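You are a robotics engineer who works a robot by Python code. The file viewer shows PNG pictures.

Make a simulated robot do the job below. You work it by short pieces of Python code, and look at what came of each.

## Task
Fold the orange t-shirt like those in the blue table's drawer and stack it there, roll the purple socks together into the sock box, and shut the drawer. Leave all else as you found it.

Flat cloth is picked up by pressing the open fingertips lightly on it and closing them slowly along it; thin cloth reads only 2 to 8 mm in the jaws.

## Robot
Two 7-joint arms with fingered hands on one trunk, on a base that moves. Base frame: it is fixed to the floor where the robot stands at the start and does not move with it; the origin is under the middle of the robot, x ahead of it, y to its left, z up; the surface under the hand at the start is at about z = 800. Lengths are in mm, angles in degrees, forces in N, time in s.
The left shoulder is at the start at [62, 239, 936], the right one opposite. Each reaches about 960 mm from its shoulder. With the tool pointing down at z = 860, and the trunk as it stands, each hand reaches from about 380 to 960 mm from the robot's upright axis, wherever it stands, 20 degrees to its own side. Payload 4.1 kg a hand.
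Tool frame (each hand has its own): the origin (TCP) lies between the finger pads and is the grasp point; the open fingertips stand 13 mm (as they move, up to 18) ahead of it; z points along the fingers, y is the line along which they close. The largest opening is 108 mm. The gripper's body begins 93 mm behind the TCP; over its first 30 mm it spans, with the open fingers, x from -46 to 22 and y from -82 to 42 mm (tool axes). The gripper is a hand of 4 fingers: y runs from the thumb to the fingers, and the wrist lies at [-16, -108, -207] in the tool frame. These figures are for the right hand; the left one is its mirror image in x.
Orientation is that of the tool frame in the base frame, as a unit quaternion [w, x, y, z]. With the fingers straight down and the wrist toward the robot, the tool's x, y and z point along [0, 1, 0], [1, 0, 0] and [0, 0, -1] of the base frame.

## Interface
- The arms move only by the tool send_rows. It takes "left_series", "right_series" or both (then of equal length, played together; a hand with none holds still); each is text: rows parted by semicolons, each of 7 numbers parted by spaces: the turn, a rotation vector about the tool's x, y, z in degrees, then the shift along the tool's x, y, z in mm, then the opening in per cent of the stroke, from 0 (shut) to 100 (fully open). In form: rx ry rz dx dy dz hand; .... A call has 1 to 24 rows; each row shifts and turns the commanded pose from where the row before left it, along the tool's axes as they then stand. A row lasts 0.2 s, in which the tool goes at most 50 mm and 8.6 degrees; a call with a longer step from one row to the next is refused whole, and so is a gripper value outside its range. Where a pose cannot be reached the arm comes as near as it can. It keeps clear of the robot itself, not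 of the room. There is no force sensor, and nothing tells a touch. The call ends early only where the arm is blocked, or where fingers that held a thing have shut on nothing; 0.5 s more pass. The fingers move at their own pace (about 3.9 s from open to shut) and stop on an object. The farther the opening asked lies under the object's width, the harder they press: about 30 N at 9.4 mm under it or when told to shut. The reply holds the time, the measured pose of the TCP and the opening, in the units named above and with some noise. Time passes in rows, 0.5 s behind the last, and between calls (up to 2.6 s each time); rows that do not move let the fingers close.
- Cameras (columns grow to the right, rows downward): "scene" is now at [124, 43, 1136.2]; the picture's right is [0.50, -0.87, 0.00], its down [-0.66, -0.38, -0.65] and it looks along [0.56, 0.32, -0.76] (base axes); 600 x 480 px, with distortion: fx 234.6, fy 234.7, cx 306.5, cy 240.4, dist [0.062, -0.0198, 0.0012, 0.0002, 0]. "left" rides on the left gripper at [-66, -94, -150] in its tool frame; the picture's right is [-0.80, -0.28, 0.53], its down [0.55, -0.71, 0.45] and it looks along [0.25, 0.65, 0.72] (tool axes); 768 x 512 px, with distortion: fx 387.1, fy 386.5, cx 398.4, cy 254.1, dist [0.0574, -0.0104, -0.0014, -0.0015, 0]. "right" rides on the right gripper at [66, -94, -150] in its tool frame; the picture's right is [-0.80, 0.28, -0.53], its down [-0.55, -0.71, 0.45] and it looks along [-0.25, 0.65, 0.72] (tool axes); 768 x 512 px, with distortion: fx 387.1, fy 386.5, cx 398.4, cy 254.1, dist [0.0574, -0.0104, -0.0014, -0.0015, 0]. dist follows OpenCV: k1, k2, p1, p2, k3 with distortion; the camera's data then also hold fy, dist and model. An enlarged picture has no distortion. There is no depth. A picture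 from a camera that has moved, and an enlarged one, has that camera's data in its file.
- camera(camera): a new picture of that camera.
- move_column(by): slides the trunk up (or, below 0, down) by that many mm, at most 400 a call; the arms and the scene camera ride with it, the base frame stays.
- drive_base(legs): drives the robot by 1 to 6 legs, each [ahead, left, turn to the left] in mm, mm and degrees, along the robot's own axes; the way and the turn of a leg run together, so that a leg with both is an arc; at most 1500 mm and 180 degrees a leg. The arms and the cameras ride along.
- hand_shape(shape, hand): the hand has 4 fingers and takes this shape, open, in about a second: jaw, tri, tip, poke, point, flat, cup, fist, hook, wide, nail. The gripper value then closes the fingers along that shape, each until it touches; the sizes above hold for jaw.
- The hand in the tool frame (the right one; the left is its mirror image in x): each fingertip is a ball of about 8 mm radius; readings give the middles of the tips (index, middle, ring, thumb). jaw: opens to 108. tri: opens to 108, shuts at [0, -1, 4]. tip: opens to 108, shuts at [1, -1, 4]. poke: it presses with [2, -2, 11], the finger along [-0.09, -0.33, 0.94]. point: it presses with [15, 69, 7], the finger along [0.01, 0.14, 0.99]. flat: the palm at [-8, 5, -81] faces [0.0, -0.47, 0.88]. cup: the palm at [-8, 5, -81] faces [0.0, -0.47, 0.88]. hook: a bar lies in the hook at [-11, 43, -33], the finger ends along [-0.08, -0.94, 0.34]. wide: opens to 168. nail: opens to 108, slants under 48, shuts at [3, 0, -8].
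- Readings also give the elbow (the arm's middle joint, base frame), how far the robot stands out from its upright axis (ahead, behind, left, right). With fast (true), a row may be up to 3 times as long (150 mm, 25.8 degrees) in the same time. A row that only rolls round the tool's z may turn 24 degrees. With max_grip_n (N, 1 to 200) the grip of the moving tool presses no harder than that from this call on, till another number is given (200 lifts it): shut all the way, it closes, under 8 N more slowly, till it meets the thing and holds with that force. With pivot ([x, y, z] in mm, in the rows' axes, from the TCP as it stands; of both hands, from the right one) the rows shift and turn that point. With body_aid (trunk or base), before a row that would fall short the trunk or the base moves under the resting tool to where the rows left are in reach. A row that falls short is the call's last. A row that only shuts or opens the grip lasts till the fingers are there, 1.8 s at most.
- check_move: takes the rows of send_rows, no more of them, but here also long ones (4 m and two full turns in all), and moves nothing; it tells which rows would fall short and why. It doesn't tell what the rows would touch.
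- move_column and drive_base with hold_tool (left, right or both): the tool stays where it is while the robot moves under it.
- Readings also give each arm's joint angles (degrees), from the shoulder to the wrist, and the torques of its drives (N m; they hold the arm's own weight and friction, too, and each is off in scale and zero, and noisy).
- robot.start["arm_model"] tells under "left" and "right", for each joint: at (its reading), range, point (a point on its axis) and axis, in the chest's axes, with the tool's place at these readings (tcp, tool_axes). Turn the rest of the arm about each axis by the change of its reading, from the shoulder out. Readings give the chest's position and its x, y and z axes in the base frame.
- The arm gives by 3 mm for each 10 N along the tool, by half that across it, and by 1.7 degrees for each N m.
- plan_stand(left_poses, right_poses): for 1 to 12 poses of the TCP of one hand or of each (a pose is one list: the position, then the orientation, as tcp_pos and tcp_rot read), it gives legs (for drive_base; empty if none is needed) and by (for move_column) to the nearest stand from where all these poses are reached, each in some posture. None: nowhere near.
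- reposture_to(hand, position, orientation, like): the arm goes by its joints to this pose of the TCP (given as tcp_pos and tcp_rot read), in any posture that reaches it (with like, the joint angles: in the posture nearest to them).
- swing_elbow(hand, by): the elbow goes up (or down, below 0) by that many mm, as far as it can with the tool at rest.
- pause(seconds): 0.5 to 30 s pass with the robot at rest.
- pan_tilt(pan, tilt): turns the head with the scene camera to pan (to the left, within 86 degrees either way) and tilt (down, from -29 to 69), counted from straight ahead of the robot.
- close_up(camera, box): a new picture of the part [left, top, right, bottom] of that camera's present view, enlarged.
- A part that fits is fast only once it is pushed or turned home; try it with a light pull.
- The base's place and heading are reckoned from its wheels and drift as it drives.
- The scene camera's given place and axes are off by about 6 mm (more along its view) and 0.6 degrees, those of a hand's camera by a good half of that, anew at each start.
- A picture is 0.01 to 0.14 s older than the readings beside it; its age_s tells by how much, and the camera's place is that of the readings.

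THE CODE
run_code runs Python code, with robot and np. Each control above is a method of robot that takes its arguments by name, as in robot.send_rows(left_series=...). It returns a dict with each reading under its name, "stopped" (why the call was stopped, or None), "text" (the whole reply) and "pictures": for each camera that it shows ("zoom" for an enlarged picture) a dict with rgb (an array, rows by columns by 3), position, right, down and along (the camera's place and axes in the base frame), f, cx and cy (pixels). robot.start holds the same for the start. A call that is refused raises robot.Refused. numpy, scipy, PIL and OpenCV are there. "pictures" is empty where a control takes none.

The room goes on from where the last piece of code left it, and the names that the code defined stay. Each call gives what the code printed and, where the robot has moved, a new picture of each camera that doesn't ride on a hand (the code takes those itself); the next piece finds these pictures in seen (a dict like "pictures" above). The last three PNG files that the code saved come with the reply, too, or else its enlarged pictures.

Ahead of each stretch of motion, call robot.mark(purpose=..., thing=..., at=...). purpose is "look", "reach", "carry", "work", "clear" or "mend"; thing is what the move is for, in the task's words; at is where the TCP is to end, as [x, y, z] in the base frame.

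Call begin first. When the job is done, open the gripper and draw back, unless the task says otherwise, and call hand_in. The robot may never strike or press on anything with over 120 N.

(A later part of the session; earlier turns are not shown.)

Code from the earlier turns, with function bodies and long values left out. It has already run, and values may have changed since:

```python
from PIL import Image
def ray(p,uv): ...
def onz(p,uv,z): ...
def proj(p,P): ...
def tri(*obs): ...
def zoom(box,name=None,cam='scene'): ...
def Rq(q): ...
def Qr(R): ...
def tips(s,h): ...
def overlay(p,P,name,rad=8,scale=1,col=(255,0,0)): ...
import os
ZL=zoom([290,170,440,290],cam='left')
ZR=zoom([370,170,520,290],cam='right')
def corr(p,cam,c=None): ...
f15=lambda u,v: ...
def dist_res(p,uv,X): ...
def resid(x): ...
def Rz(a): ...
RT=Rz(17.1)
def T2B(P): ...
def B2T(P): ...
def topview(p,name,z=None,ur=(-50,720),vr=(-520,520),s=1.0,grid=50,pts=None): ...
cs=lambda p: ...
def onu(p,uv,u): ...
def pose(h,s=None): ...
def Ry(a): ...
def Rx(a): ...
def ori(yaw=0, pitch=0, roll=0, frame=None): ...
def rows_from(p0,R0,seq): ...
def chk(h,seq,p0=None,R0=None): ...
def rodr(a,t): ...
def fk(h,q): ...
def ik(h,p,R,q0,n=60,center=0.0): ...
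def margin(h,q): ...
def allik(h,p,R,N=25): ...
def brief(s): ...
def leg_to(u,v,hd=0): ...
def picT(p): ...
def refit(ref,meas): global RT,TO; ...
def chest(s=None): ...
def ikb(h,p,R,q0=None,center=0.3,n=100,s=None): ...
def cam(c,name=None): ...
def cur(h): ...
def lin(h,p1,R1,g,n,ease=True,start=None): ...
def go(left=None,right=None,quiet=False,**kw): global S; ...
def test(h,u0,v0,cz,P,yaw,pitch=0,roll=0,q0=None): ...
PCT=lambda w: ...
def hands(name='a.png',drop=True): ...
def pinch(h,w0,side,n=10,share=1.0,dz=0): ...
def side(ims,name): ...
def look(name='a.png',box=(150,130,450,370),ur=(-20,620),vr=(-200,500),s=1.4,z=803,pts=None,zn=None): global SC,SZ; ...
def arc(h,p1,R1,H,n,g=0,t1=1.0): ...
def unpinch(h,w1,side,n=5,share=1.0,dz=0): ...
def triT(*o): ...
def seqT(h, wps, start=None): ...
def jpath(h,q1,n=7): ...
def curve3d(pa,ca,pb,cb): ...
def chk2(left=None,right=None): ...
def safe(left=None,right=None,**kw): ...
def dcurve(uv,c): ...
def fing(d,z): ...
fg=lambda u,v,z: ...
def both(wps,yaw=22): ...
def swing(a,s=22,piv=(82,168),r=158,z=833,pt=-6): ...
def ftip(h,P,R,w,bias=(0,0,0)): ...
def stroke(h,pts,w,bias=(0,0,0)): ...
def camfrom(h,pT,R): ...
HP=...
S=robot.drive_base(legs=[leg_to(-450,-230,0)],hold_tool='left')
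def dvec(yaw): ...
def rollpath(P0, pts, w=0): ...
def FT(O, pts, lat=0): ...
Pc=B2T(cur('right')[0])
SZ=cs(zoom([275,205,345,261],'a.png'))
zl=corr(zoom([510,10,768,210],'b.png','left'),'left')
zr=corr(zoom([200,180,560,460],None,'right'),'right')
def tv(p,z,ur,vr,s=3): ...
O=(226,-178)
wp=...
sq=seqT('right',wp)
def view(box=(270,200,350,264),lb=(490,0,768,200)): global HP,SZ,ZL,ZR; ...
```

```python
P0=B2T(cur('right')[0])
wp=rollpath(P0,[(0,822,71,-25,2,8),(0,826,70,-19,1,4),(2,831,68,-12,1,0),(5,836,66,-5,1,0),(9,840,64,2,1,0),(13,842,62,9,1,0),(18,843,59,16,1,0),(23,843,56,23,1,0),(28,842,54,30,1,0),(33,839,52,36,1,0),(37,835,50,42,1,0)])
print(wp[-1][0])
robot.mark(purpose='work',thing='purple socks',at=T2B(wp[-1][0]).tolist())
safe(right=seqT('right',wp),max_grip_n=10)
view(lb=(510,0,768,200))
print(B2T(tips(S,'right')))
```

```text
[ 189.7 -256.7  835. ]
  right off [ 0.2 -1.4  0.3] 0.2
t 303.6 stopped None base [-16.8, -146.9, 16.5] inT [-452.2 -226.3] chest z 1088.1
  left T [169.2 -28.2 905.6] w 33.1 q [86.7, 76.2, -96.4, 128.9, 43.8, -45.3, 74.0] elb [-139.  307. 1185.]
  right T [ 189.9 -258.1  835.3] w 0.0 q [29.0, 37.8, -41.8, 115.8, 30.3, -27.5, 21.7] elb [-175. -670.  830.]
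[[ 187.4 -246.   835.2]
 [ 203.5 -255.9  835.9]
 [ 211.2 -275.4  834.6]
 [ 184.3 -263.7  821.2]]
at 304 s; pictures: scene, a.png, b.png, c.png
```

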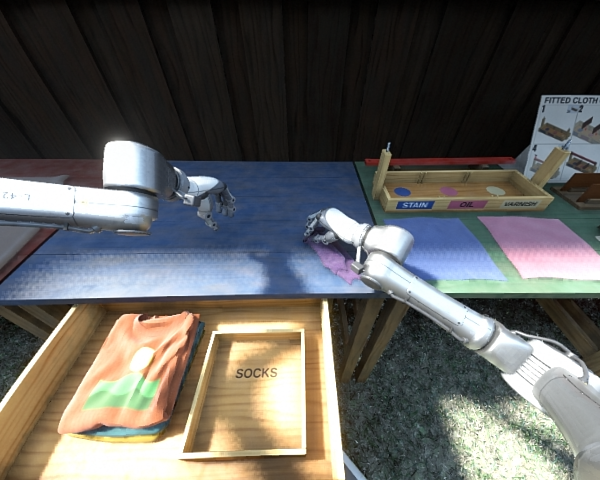

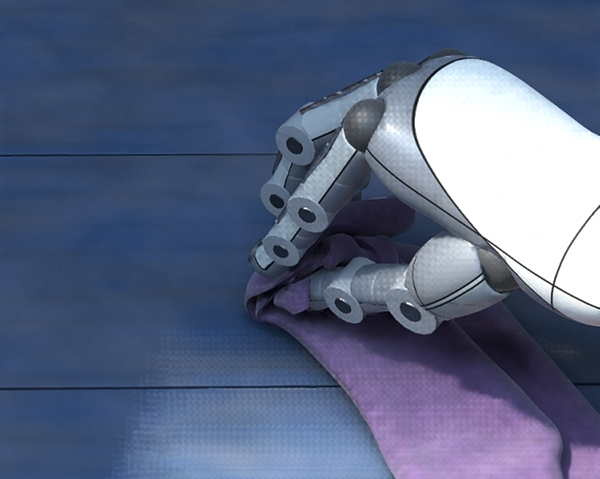

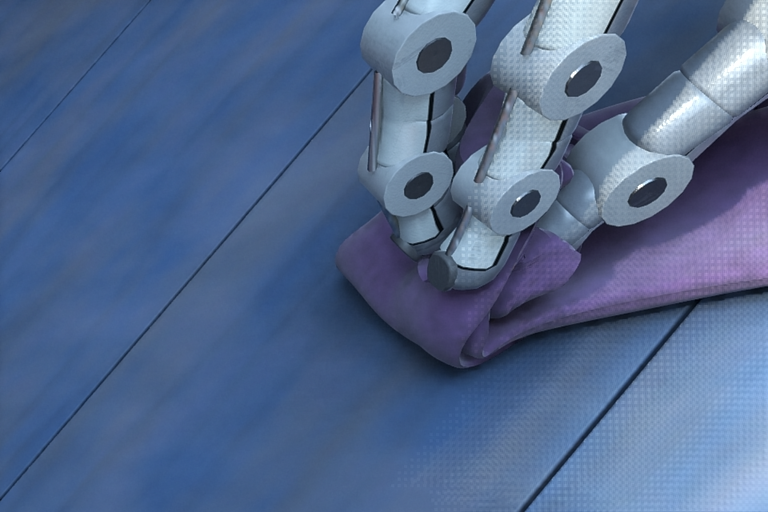

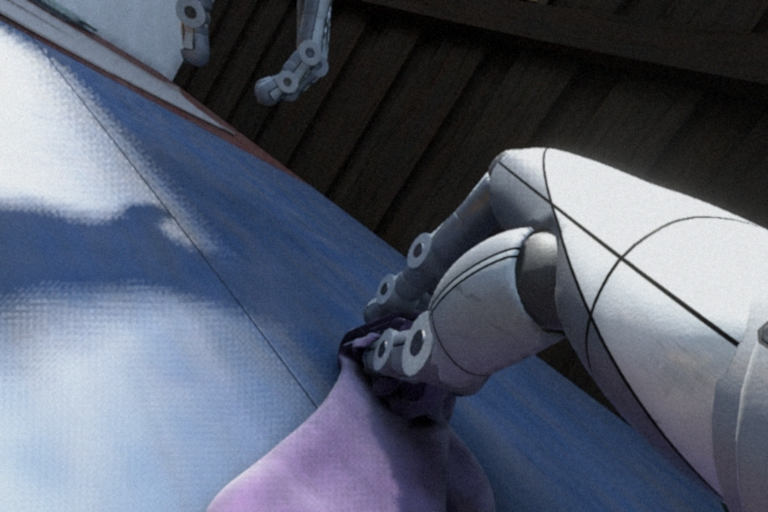

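```python
SZ=cs(zoom([285,215,385,295],'a.png'))
pl=cam('left','b.png'); pr=cam('right')
side([tv(p,806,(0,270),(-440,-200),2.2) for p in (SZ,pl,pr)],'c.png')
```

```text
at 304 s; pictures: a.png, b.png, c.png
```

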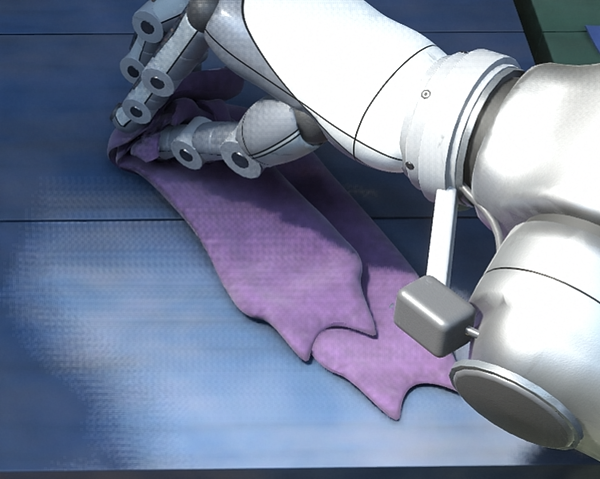

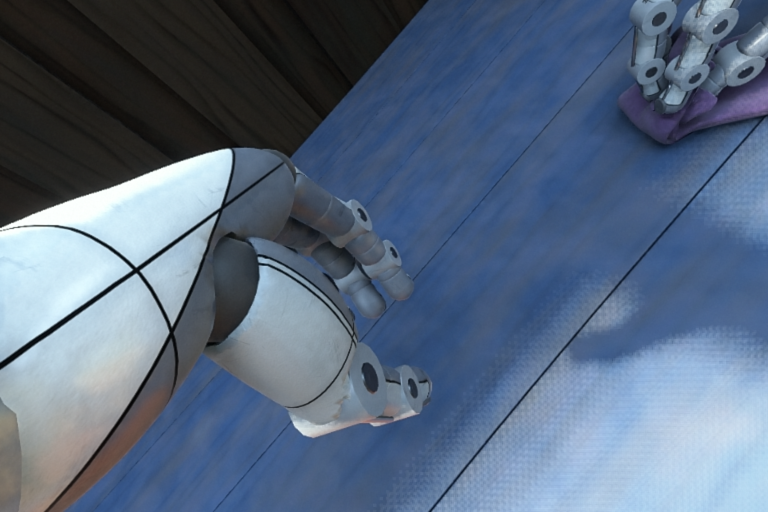

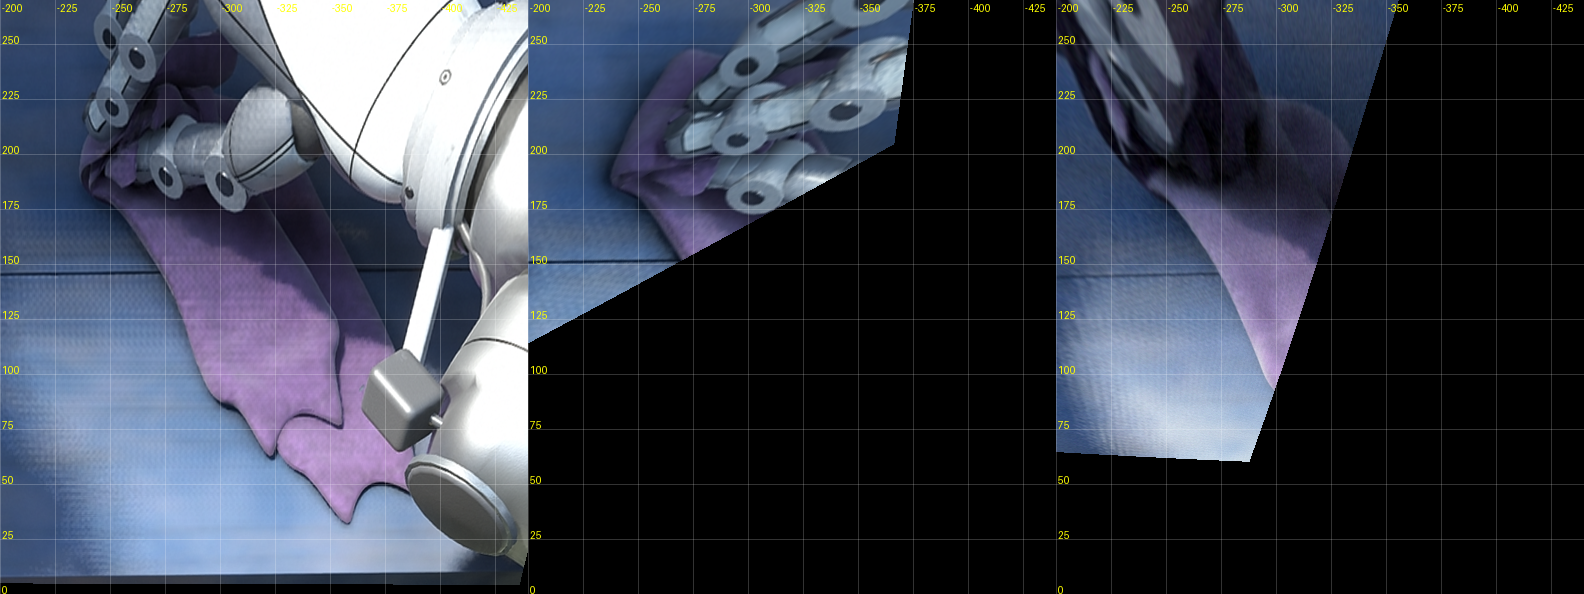

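```python
wp=[([184,-261,838],ori(45,42,3),0,1),([176,-267,838],ori(39,42,3),0,1),([170,-272,835],ori(34,42,3),0,1),([167,-274,832],ori(32,42,3),0,1)]
O=(167,-274)
wp+=FT(O,[(-9,834,14,820,32,2),(-7,833,27,820,32,2),(-5,832,41,820.5,32,3),(-4,832,56,823,32,3),(-6,840,66,830,32,2),(-14,852,68,842,32,2)])
for q in wp: print(np.round(q[0],1),round(q[2],1))
robot.mark(purpose='work',thing='purple socks',at=T2B(wp[-1][0]).tolist())
safe(right=seqT('right',wp))
view(box=(285,215,385,295),lb=(560,0,768,160))
```

```text
[ 184 -261  838] 0
[ 176 -267  838] 0
[ 170 -272  835] 0
[ 167 -274  832] 0
[ 163.2 -276.6  830. ] 10.9
[ 157.4 -280.2  829.9] 20.4
[ 151.  -284.2  829.8] 31.4
[ 144.5 -288.3  831.1] 44.7
[ 141.2 -290.4  838.6] 56.7
[ 143.8 -288.7  850.7] 66.6
  right off [-0.7 -1.   0.4] 0.4
t 307.8 stopped None base [-16.8, -146.9, 16.5] inT [-452.2 -226.3] chest z 1088.1
  left T [169.  -28.  905.7] w 33.1 q [86.7, 76.2, -96.4, 128.9, 43.7, -45.4, 74.0] elb [-139.  307. 1185.]
  right T [ 143.1 -289.8  851.1] w 65.5 q [37.9, 30.0, -35.7, 126.3, 32.7, -86.9, 35.4] elb [-118. -614.  843.]
at 308 s; pictures: scene, a.png, b.png, c.png
```

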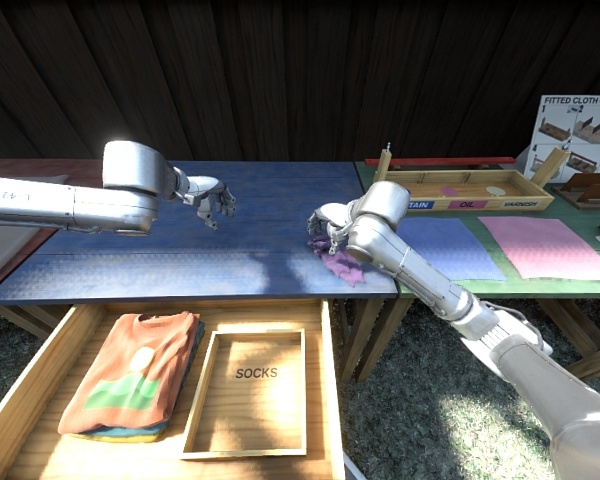

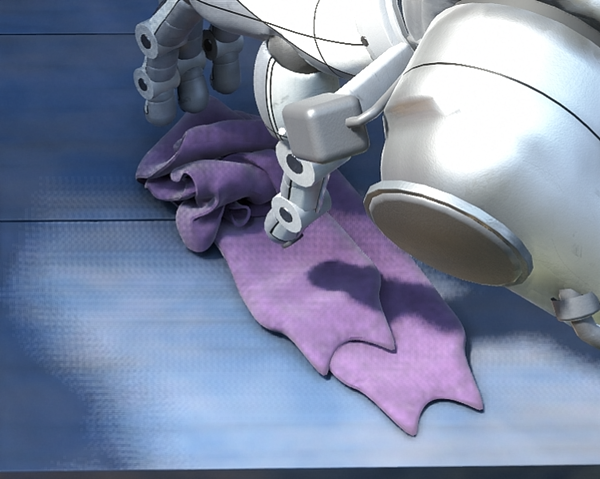

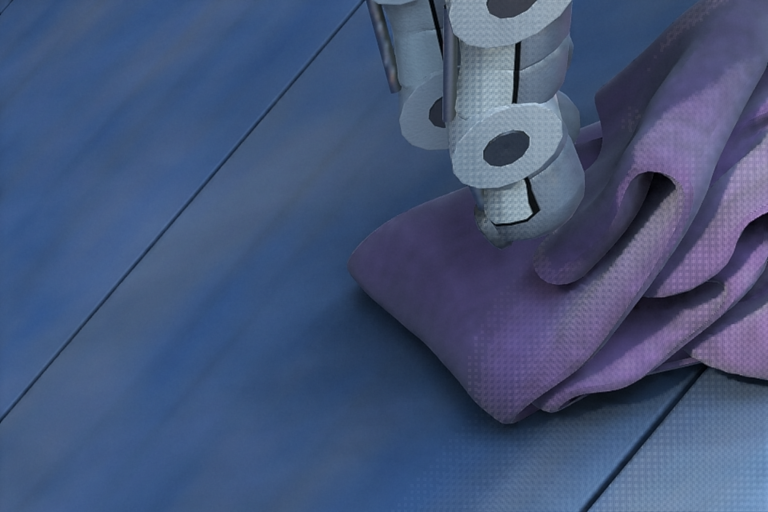

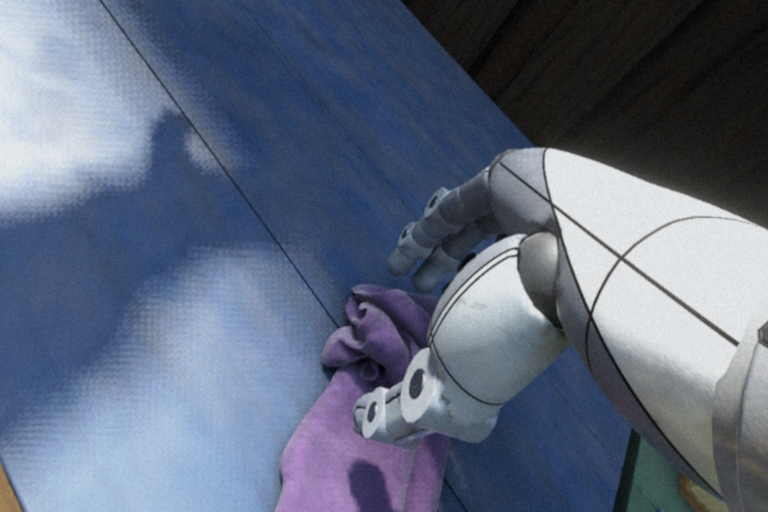

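```python
SZ=cs(zoom([295,225,365,281],'a.png'))
pl=cam('left'); pr=corr(zoom([240,240,560,512],'b.png','right'),'right')
t=B2T(tips(S,'right')); print(t)
side([tv(p,815,(30,260),(-400,-220),2.8) for p in (SZ,pl,pr)],'c.png')
```

```text
[[ 172.6 -260.6  851.9]
 [ 183.4 -275.9  852.7]
 [ 192.4 -292.5  856.7]
 [ 110.7 -314.7  843. ]]
at 308 s; pictures: a.png, b.png, c.png
```

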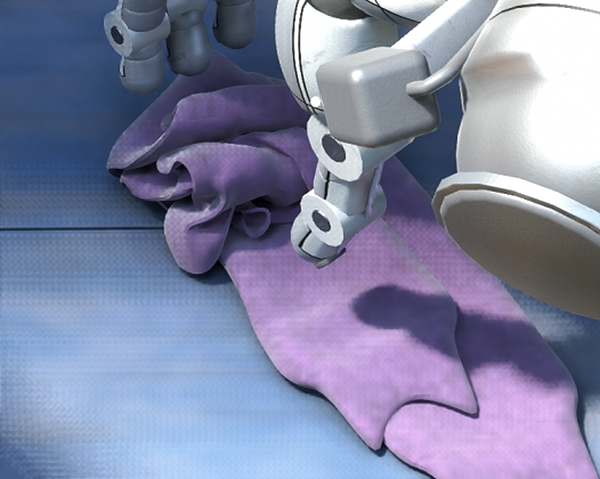

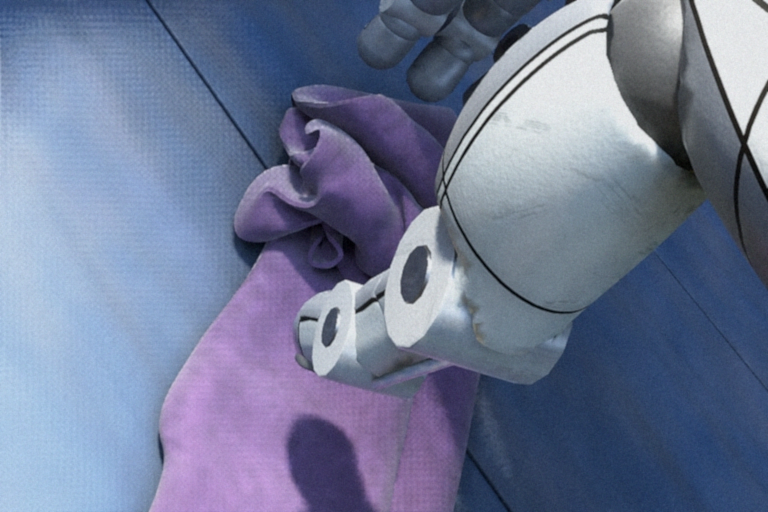

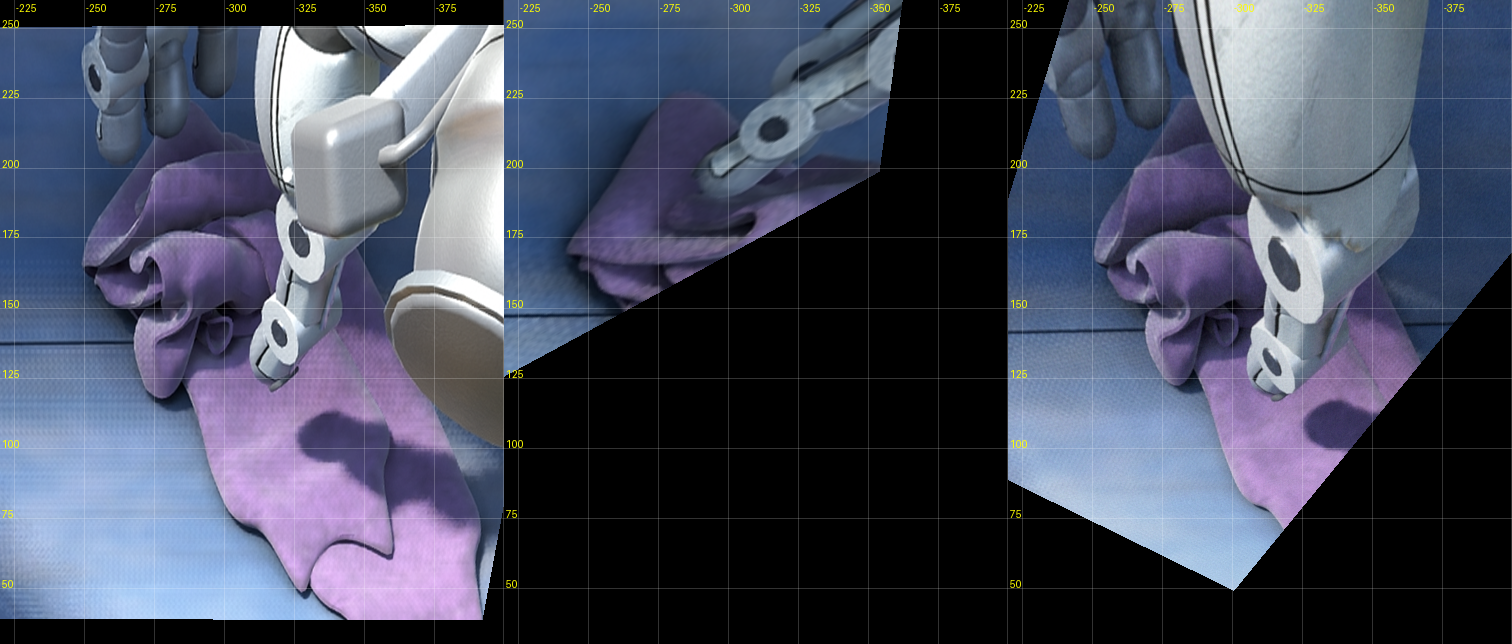

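```python
O=(200.5,-250.5)
wp=FT(O,[(14,851,102,846,37,2),(0,842,93,845,41,2),(-2,824,92,833,42,2),(-1,809.5,92,821,42,2),
         (3,809,76,820.5,42,4),(7,809,58,822,41,4),(10,809.5,44,825,40,3),(11,810,35,822.5,39,2)])
for q in wp: print(np.round(q[0],1),round(q[2],1))
robot.mark(purpose='work',thing='purple socks',at=T2B(wp[-1][0]).tolist())
safe(right=seqT('right',wp))
view(box=(285,215,365,279),lb=(560,0,768,160))
```

```text
[ 154.1 -285.7  852.2] 72.1
[ 165.  -280.4  847.2] 77.0
[ 166.8 -279.8  832.2] 78.4
[ 166.5 -280.1  818.9] 77.7
[ 171.  -276.   818.4] 57.9
[ 176.1 -270.7  819.1] 36.6
[ 180.5 -266.5  820.7] 21.4
[ 183.5 -263.7  819.6] 11.1
  right off [-0.8  0.1 -0.4] 0.4
t 312.5 stopped None base [-16.8, -146.9, 16.5] inT [-452.2 -226.3] chest z 1088.1
  left T [169.  -27.7 905.7] w 33.1 q [86.7, 76.3, -96.3, 129.0, 43.7, -45.4, 74.1] elb [-139.  307. 1185.]
  right T [ 182.7 -263.6  819.2] w 13.0 q [58.3, 23.0, -42.3, 94.6, 57.6, -100.9, 26.1] elb [ -27. -536.  930.]
at 313 s; pictures: scene, a.png, b.png, c.png
```

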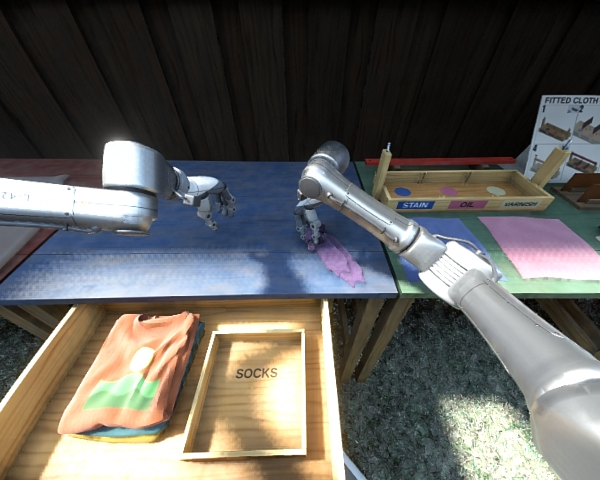

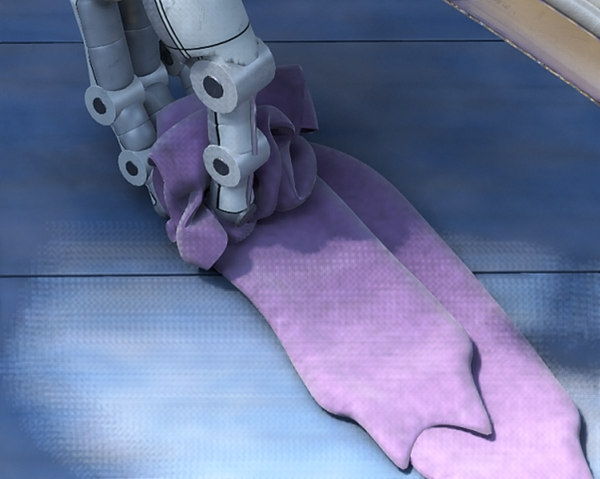

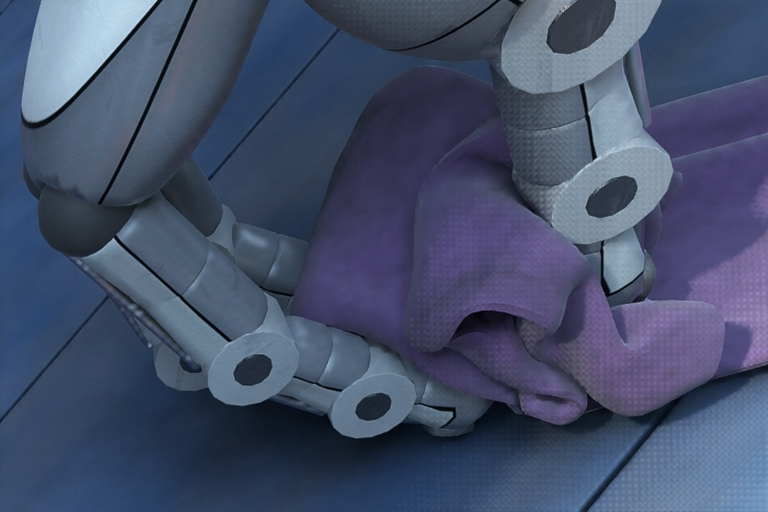

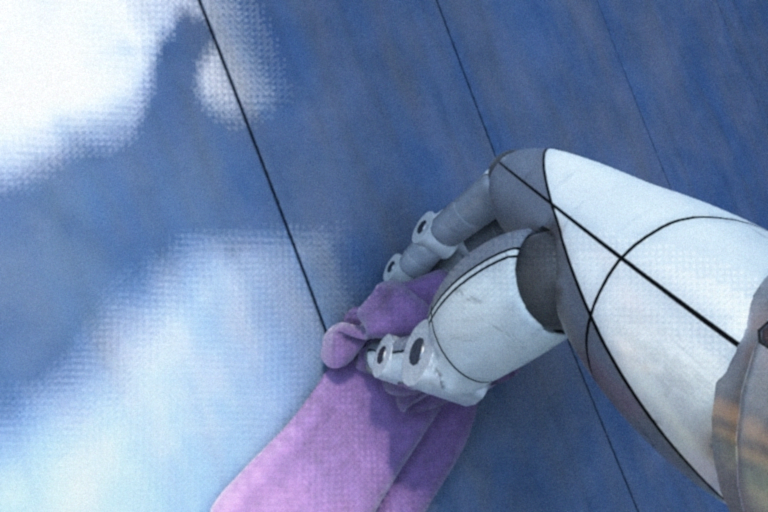

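```python
P0=B2T(cur('right')[0])
wp=rollpath(P0,[(-1,821,38,-25,1,5),(-8,824,36,-22,1,2),(-18,828,34,-16,1,0),(-27,833,32,-9,1,0),(-30,839,31,-1,1,0),(-27,845,31,7,1,0),(-20,849,31,14,1,0),(-11,851,31,21,1,0),(-2,850,31,28,1,0),(6,846,31,34,1,0),(13,840,31,39,1,0),(17,834,31,42,1,0)])
print(wp[-1][0])
robot.mark(purpose='work',thing='purple socks',at=T2B(wp[-1][0]).tolist())
safe(right=seqT('right',wp),max_grip_n=8)
view(box=(285,215,365,279),lb=(560,0,768,160))
print(B2T(tips(S,'right')))
```

```text
[ 168.2 -271.2  834. ]
  right off [-0.5 -0.4  1.1] 0.1
t 316.0 stopped None base [-16.8, -146.9, 16.5] inT [-452.2 -226.3] chest z 1088.1
  left T [169.  -28.2 905.8] w 33.1 q [86.7, 76.2, -96.4, 128.8, 43.8, -45.3, 74.0] elb [-138.  307. 1185.]
  right T [ 167.7 -271.7  835.1] w 0.0 q [17.9, 24.2, -36.7, 121.9, -0.7, -44.3, 34.1] elb [-235. -601.  758.]
[[ 168.8 -259.9  835.6]
 [ 180.4 -275.5  834.1]
 [ 183.2 -295.3  834.9]
 [ 161.8 -273.9  822.5]]
at 316 s; pictures: scene, a.png, b.png, c.png
```

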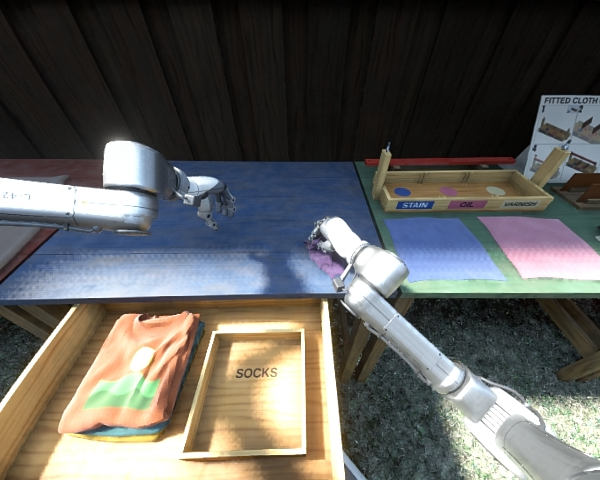

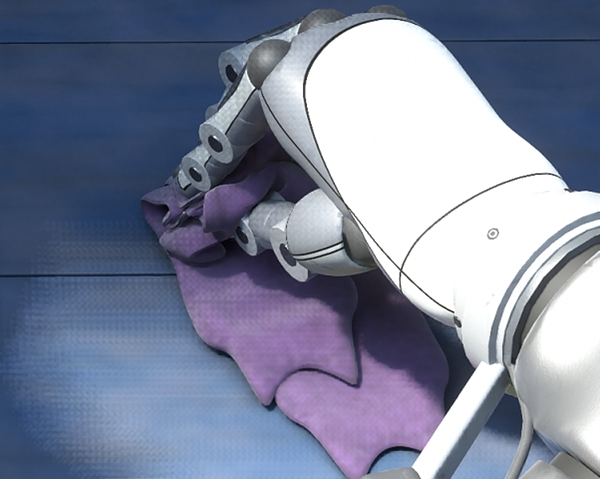

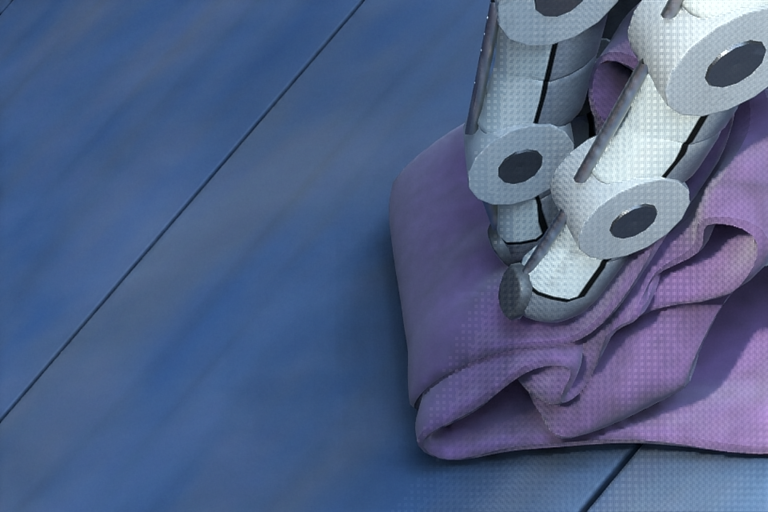

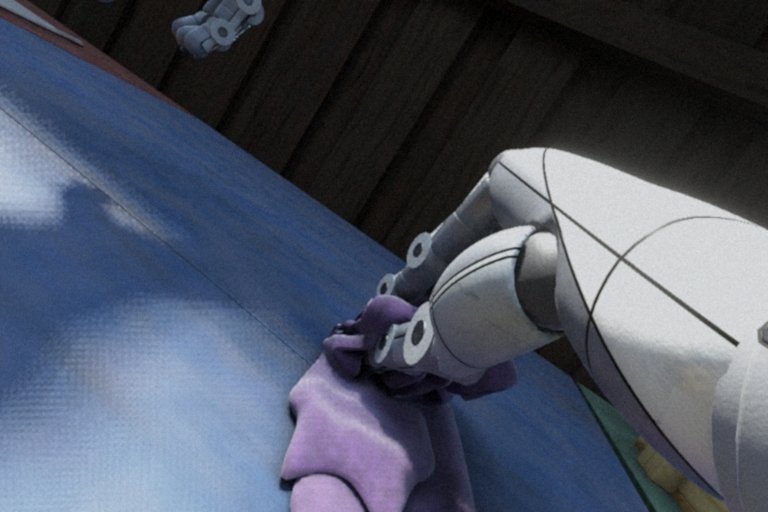

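```python
O=(168.2,-271.2)
wp=FT(O,[(-9,835,14,821,31,2),(-8,834,27,820.5,31,2),(-6,833,41,821,31,3),(-2,833,56,823,30,3),(10,835,72,826,30,2),(25,835,88,828,30,2),(40,832,102,829,30,2),(52,826,113,829,30,2),(52,838,116,842,30,1),(40,858,112,860,30,2)])
for q in wp: print(np.round(q[0],1),round(q[2],1))
robot.mark(purpose='work',thing='purple socks',at=T2B(wp[-1][0]).tolist())
safe(right=seqT('right',wp))
view(box=(295,225,375,289),lb=(560,0,768,160))
```

```text
[ 164.3 -273.7  831. ] 10.9
[ 158.9 -277.   830.6] 21.5
[ 152.4 -280.9  830.5] 32.5
[ 144.2 -285.1  831.6] 42.9
[ 132.2 -292.1  834.1] 46.6
[ 118.9 -299.8  835.2] 47.4
[ 106.5 -306.9  834.2] 46.1
[  96.9 -312.5  831.2] 45.1
[  95.6 -313.2  843.7] 48.1
[ 102.4 -309.3  862.7] 56.0
  right off [-0.6  0.2  0.4] 0.4
t 320.7 stopped None base [-16.8, -146.9, 16.5] inT [-452.2 -226.3] chest z 1088.4
  left T [168.9 -28.2 905.8] w 33.1 q [86.7, 76.2, -96.4, 128.9, 43.7, -45.3, 74.0] elb [-139.  307. 1185.]
  right T [ 101.9 -309.   863.1] w 54.5 q [41.8, 34.8, -36.8, 131.9, 42.0, -96.4, 43.9] elb [-103. -638.  875.]
at 321 s; pictures: scene, a.png, b.png, c.png
```

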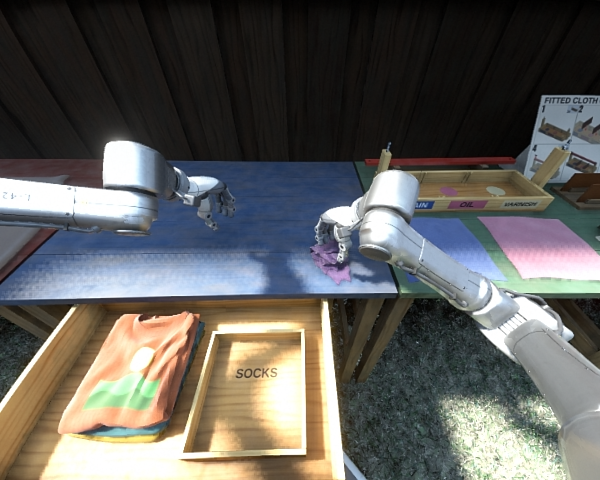

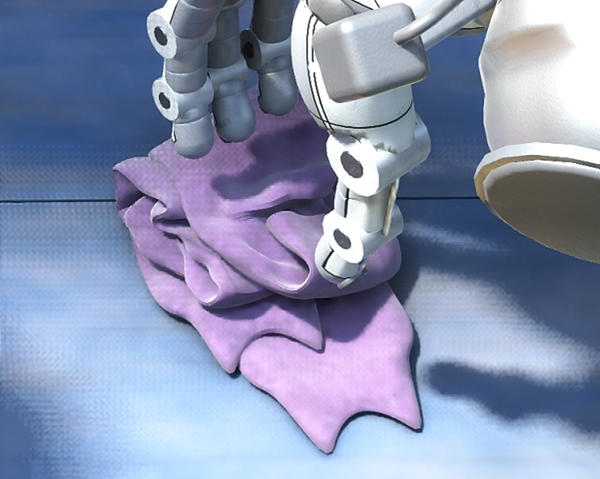

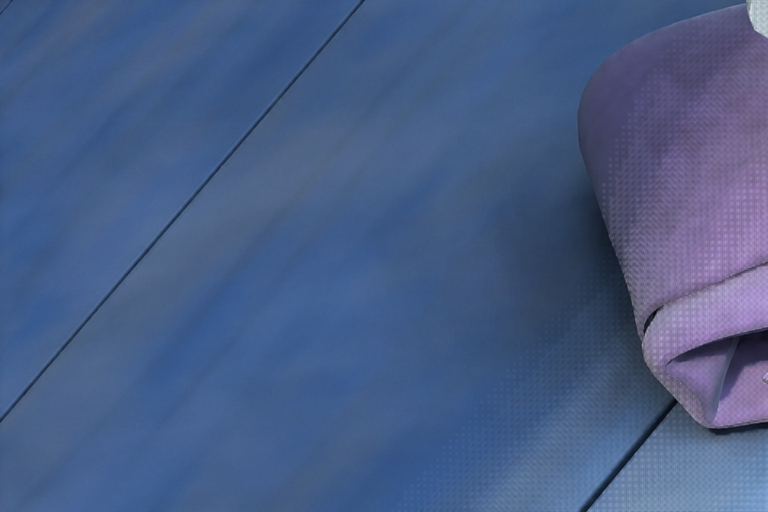

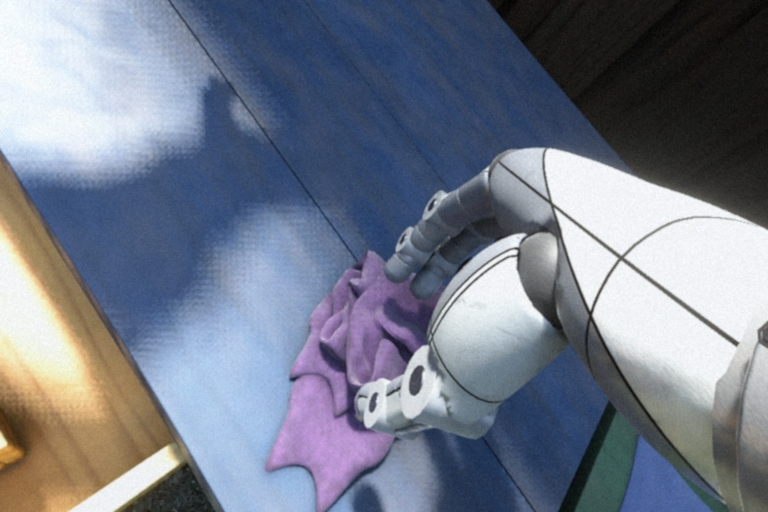

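```python
brief(S)
SZ=cs(zoom([298,232,368,288],'a.png'))
pl=cam('left'); pr=corr(zoom([220,235,520,512],'b.png','right'),'right')
t=B2T(tips(S,'right')); print(t)
side([tv(p,812,(20,220),(-400,-220),3.2) for p in (SZ,pr)],'c.png')
```

```text
t 320.7 stopped None base [-16.8, -146.9, 16.5] inT [-452.2 -226.3] chest z 1088.4
  left T [168.9 -28.2 905.8] w 33.1 q [86.7, 76.2, -96.4, 128.9, 43.7, -45.3, 74.0] elb [-139.  307. 1185.]
  right T [ 101.9 -309.   863.1] w 54.5 q [41.8, 34.8, -36.8, 131.9, 42.0, -96.4, 43.9] elb [-103. -638.  875.]
[[ 127.5 -284.1  859.2]
 [ 138.3 -299.9  858.7]
 [ 146.4 -315.9  861.8]
 [  71.6 -329.5  860.1]]
at 321 s; pictures: a.png, b.png, c.png
```

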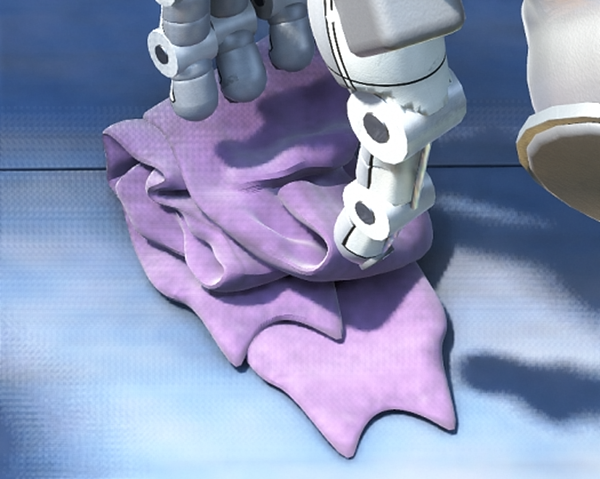

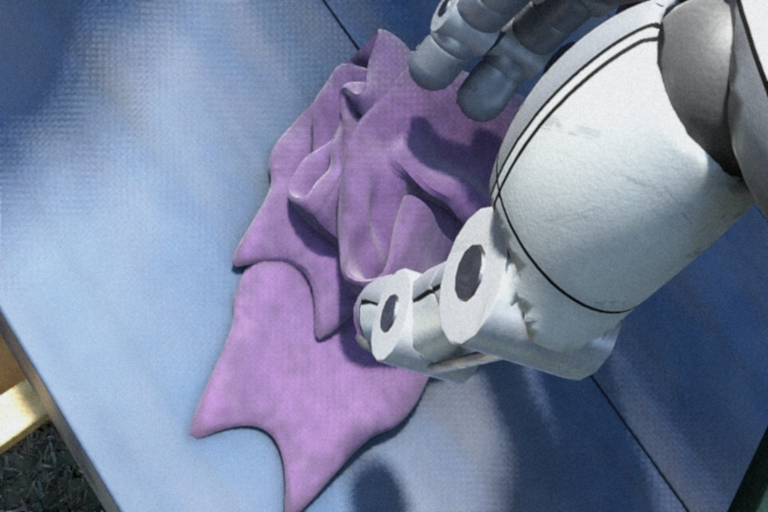

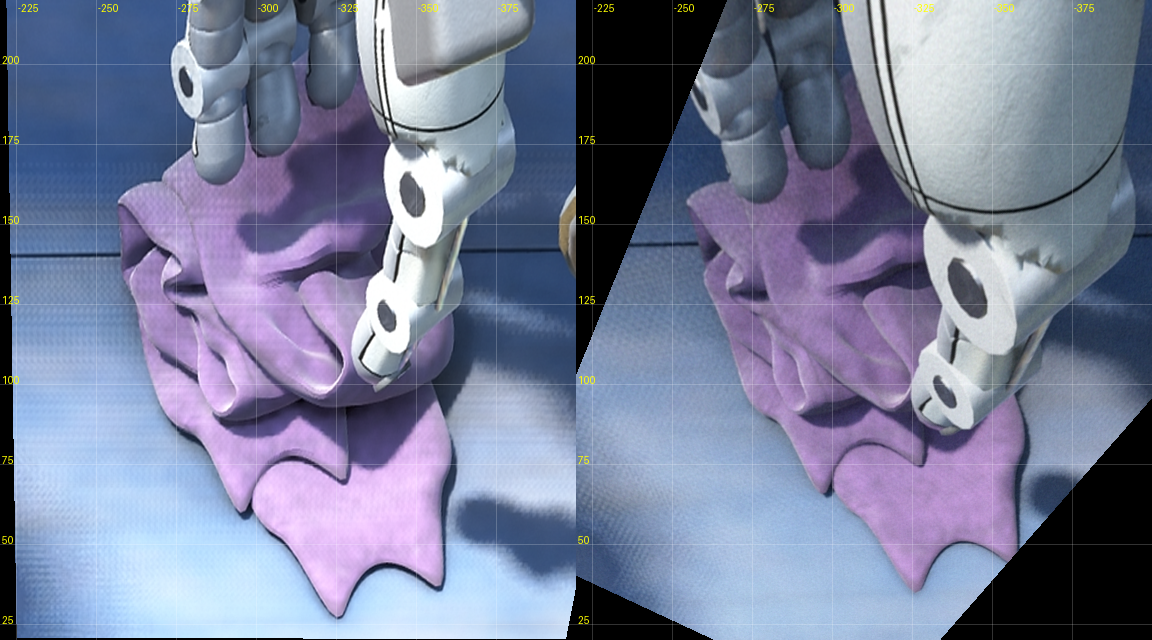

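```python
O=(190,-271.5)
wp=FT(O,[(22,858,114,862,28,4),(1,848,117,859,27,5)])
for q in wp: print(np.round(q[0],1),round(q[2],1))
robot.mark(purpose='reach',thing='purple socks',at=T2B(wp[-1][0]).tolist())
safe(right=seqT('right',wp))
SZ=cs(zoom([298,228,373,288],'a.png'))
pr=corr(zoom([200,230,540,512],'b.png','right'),'right')
t=B2T(tips(S,'right')); print(t)
side([tv(p,818,(20,220),(-400,-220),3.2) for p in (SZ,pr)],'c.png')
```

```text
[ 130.1 -303.6  863.7] 76.1
[ 138.  -298.7  857.2] 100.5
  right off [-0.9  0.4  0. ] 0.1
t 322.9 stopped None base [-16.8, -146.9, 16.5] inT [-452.2 -226.3] chest z 1088.4
  left T [168.9 -28.  905.7] w 33.1 q [86.7, 76.2, -96.4, 129.0, 43.7, -45.4, 74.1] elb [-139.  307. 1185.]
  right T [ 137.  -298.3  857.2] w 102.7 q [46.2, 32.1, -38.0, 122.9, 43.7, -97.3, 43.9] elb [ -80. -614.  888.]
[[ 184.2 -263.5  848. ]
 [ 192.5 -279.8  847.6]
 [ 201.5 -296.3  851. ]
 [  88.5 -331.1  858.4]]
at 323 s; pictures: scene, a.png, b.png, c.png
```

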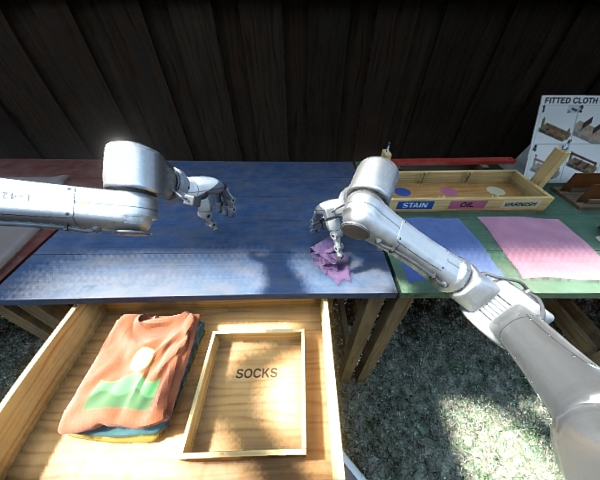

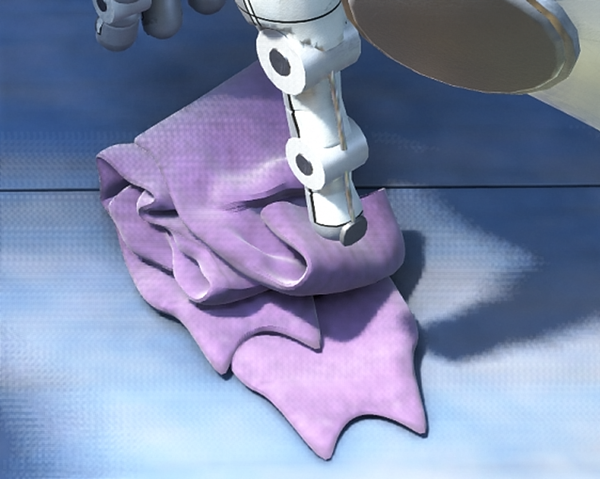

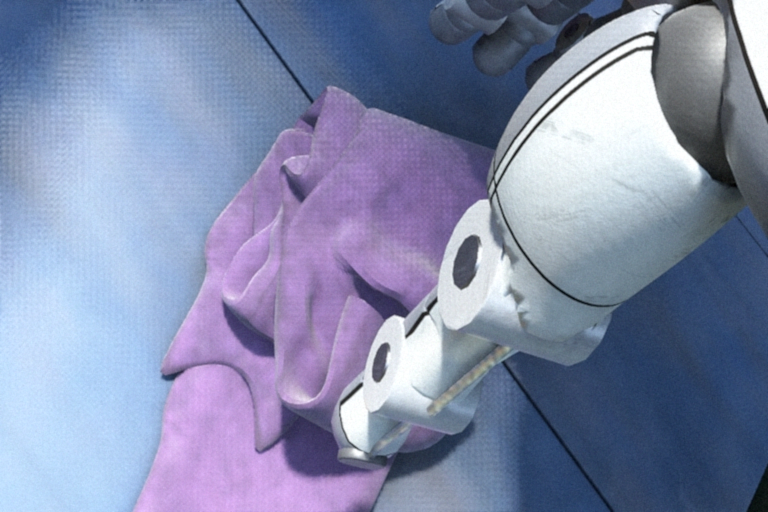

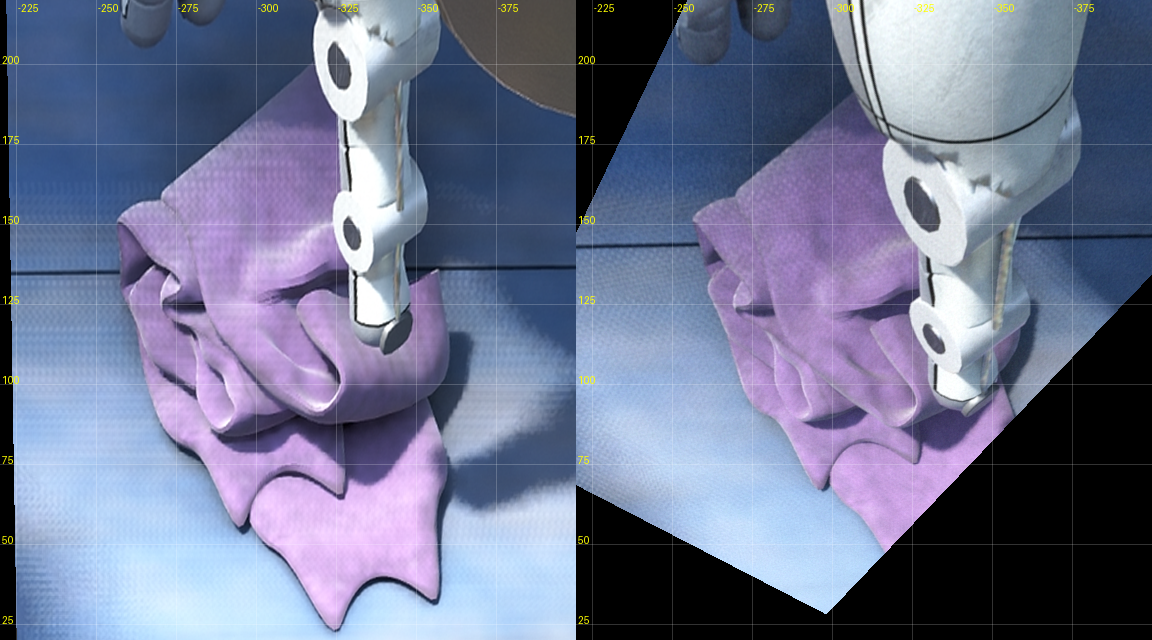

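```python
O=(190,-271.5)
wp=FT(O,[(2,828,124,839,28,2),(3,809.5,125,820,28,2),
         (4,809,105,819.5,28,4),(6,809,84,819.5,28,4),(9,809,63,820.5,28,4),(12,809.5,46,823,28,4)])
for q in wp: print(np.round(q[0],1),round(q[2],1))
robot.mark(purpose='work',thing='purple socks',at=T2B(wp[-1][0]).tolist())
safe(right=seqT('right',wp))
view(box=(290,218,370,282),lb=(560,0,768,160))
print(B2T(tips(S,'right')))
```

```text
[ 134.7 -301.1  837.2] 106.5
[ 133.8 -301.6  818.4] 106.5
[ 142.3 -297.1  817.9] 85.5
[ 150.7 -292.6  817.9] 62.7
[ 158.9 -288.3  818.4] 39.2
[ 165.5 -284.7  819.7] 20.6
  right off [-0.7  0.   0.6] 0.3
t 327.4 stopped None base [-16.8, -146.9, 16.5] inT [-452.2 -226.3] chest z 1088.4
  left T [168.9 -27.9 905.8] w 33.1 q [86.7, 76.3, -96.4, 129.0, 43.6, -45.4, 74.1] elb [-139.  307. 1185.]
  right T [ 164.8 -284.7  820.3] w 21.5 q [52.8, 27.3, -41.1, 105.7, 52.4, -100.2, 38.8] elb [ -49. -573.  909.]
[[ 174.9 -270.3  813. ]
 [ 182.6 -284.9  810.1]
 [ 190.5 -301.1  813.8]
 [ 153.  -290.9  822.9]]
at 328 s; pictures: scene, a.png, b.png, c.png
```

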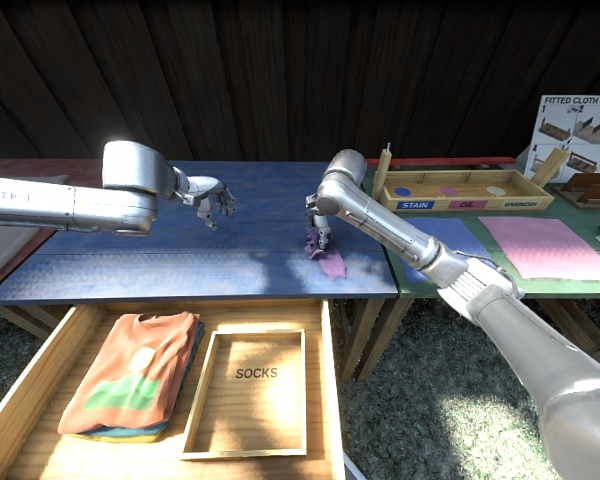

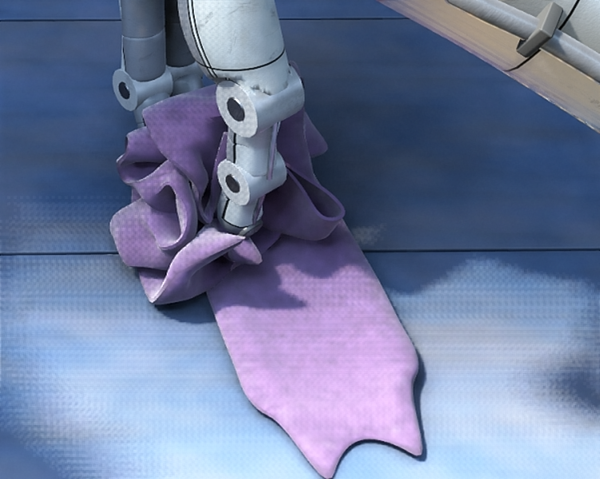

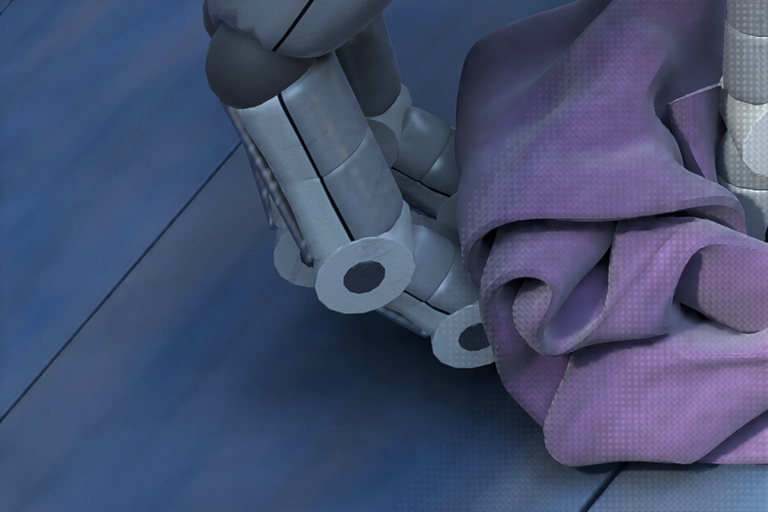

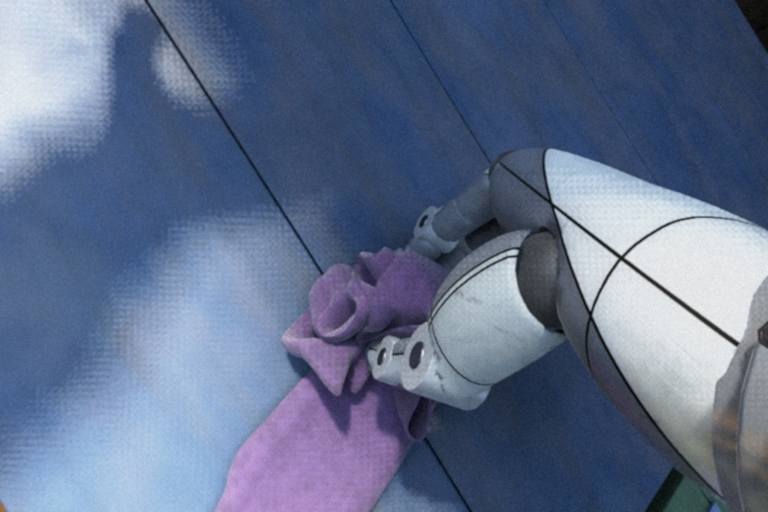

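```python
O=(190,-271.5)
wp=FT(O,[(10,810,49,817,28,2),(8,811,60,813.5,29,3),(7,813,80,813,30,4),(7,817,100,813,31,4),(8,824,118,813,32,4)])
for q in wp: print(np.round(q[0],1),round(q[2],1))
robot.mark(purpose='mend',thing='purple socks',at=T2B(wp[-1][0]).tolist())
safe(right=seqT('right',wp))
view(box=(293,225,373,289),lb=(560,0,768,160))
print(B2T(tips(S,'right')))
```

```text
[ 164.5 -285.3  817.2] 23.6
[ 160.3 -288.   815.9] 36.1
[ 152.2 -293.2  816.7] 57.0
[ 143.8 -299.   818.7] 77.1
[ 136.  -304.8  822.2] 94.5
  right off [-0.4 -0.5  0.1] 0.3
t 331.8 stopped None base [-16.8, -146.9, 16.5] inT [-452.2 -226.3] chest z 1088.4
  left T [168.9 -28.2 905.8] w 33.1 q [86.7, 76.2, -96.4, 128.9, 43.7, -45.3, 74.0] elb [-139.  307. 1185.]
  right T [ 135.6 -305.3  822.3] w 94.0 q [36.2, 34.8, -39.1, 126.5, 33.5, -82.1, 37.2] elb [-131. -644.  849.]
[[ 178.2 -268.7  825.9]
 [ 186.5 -284.3  823.5]
 [ 196.7 -300.6  826.6]
 [  93.8 -339.7  812.8]]
at 332 s; pictures: scene, a.png, b.png, c.png
```

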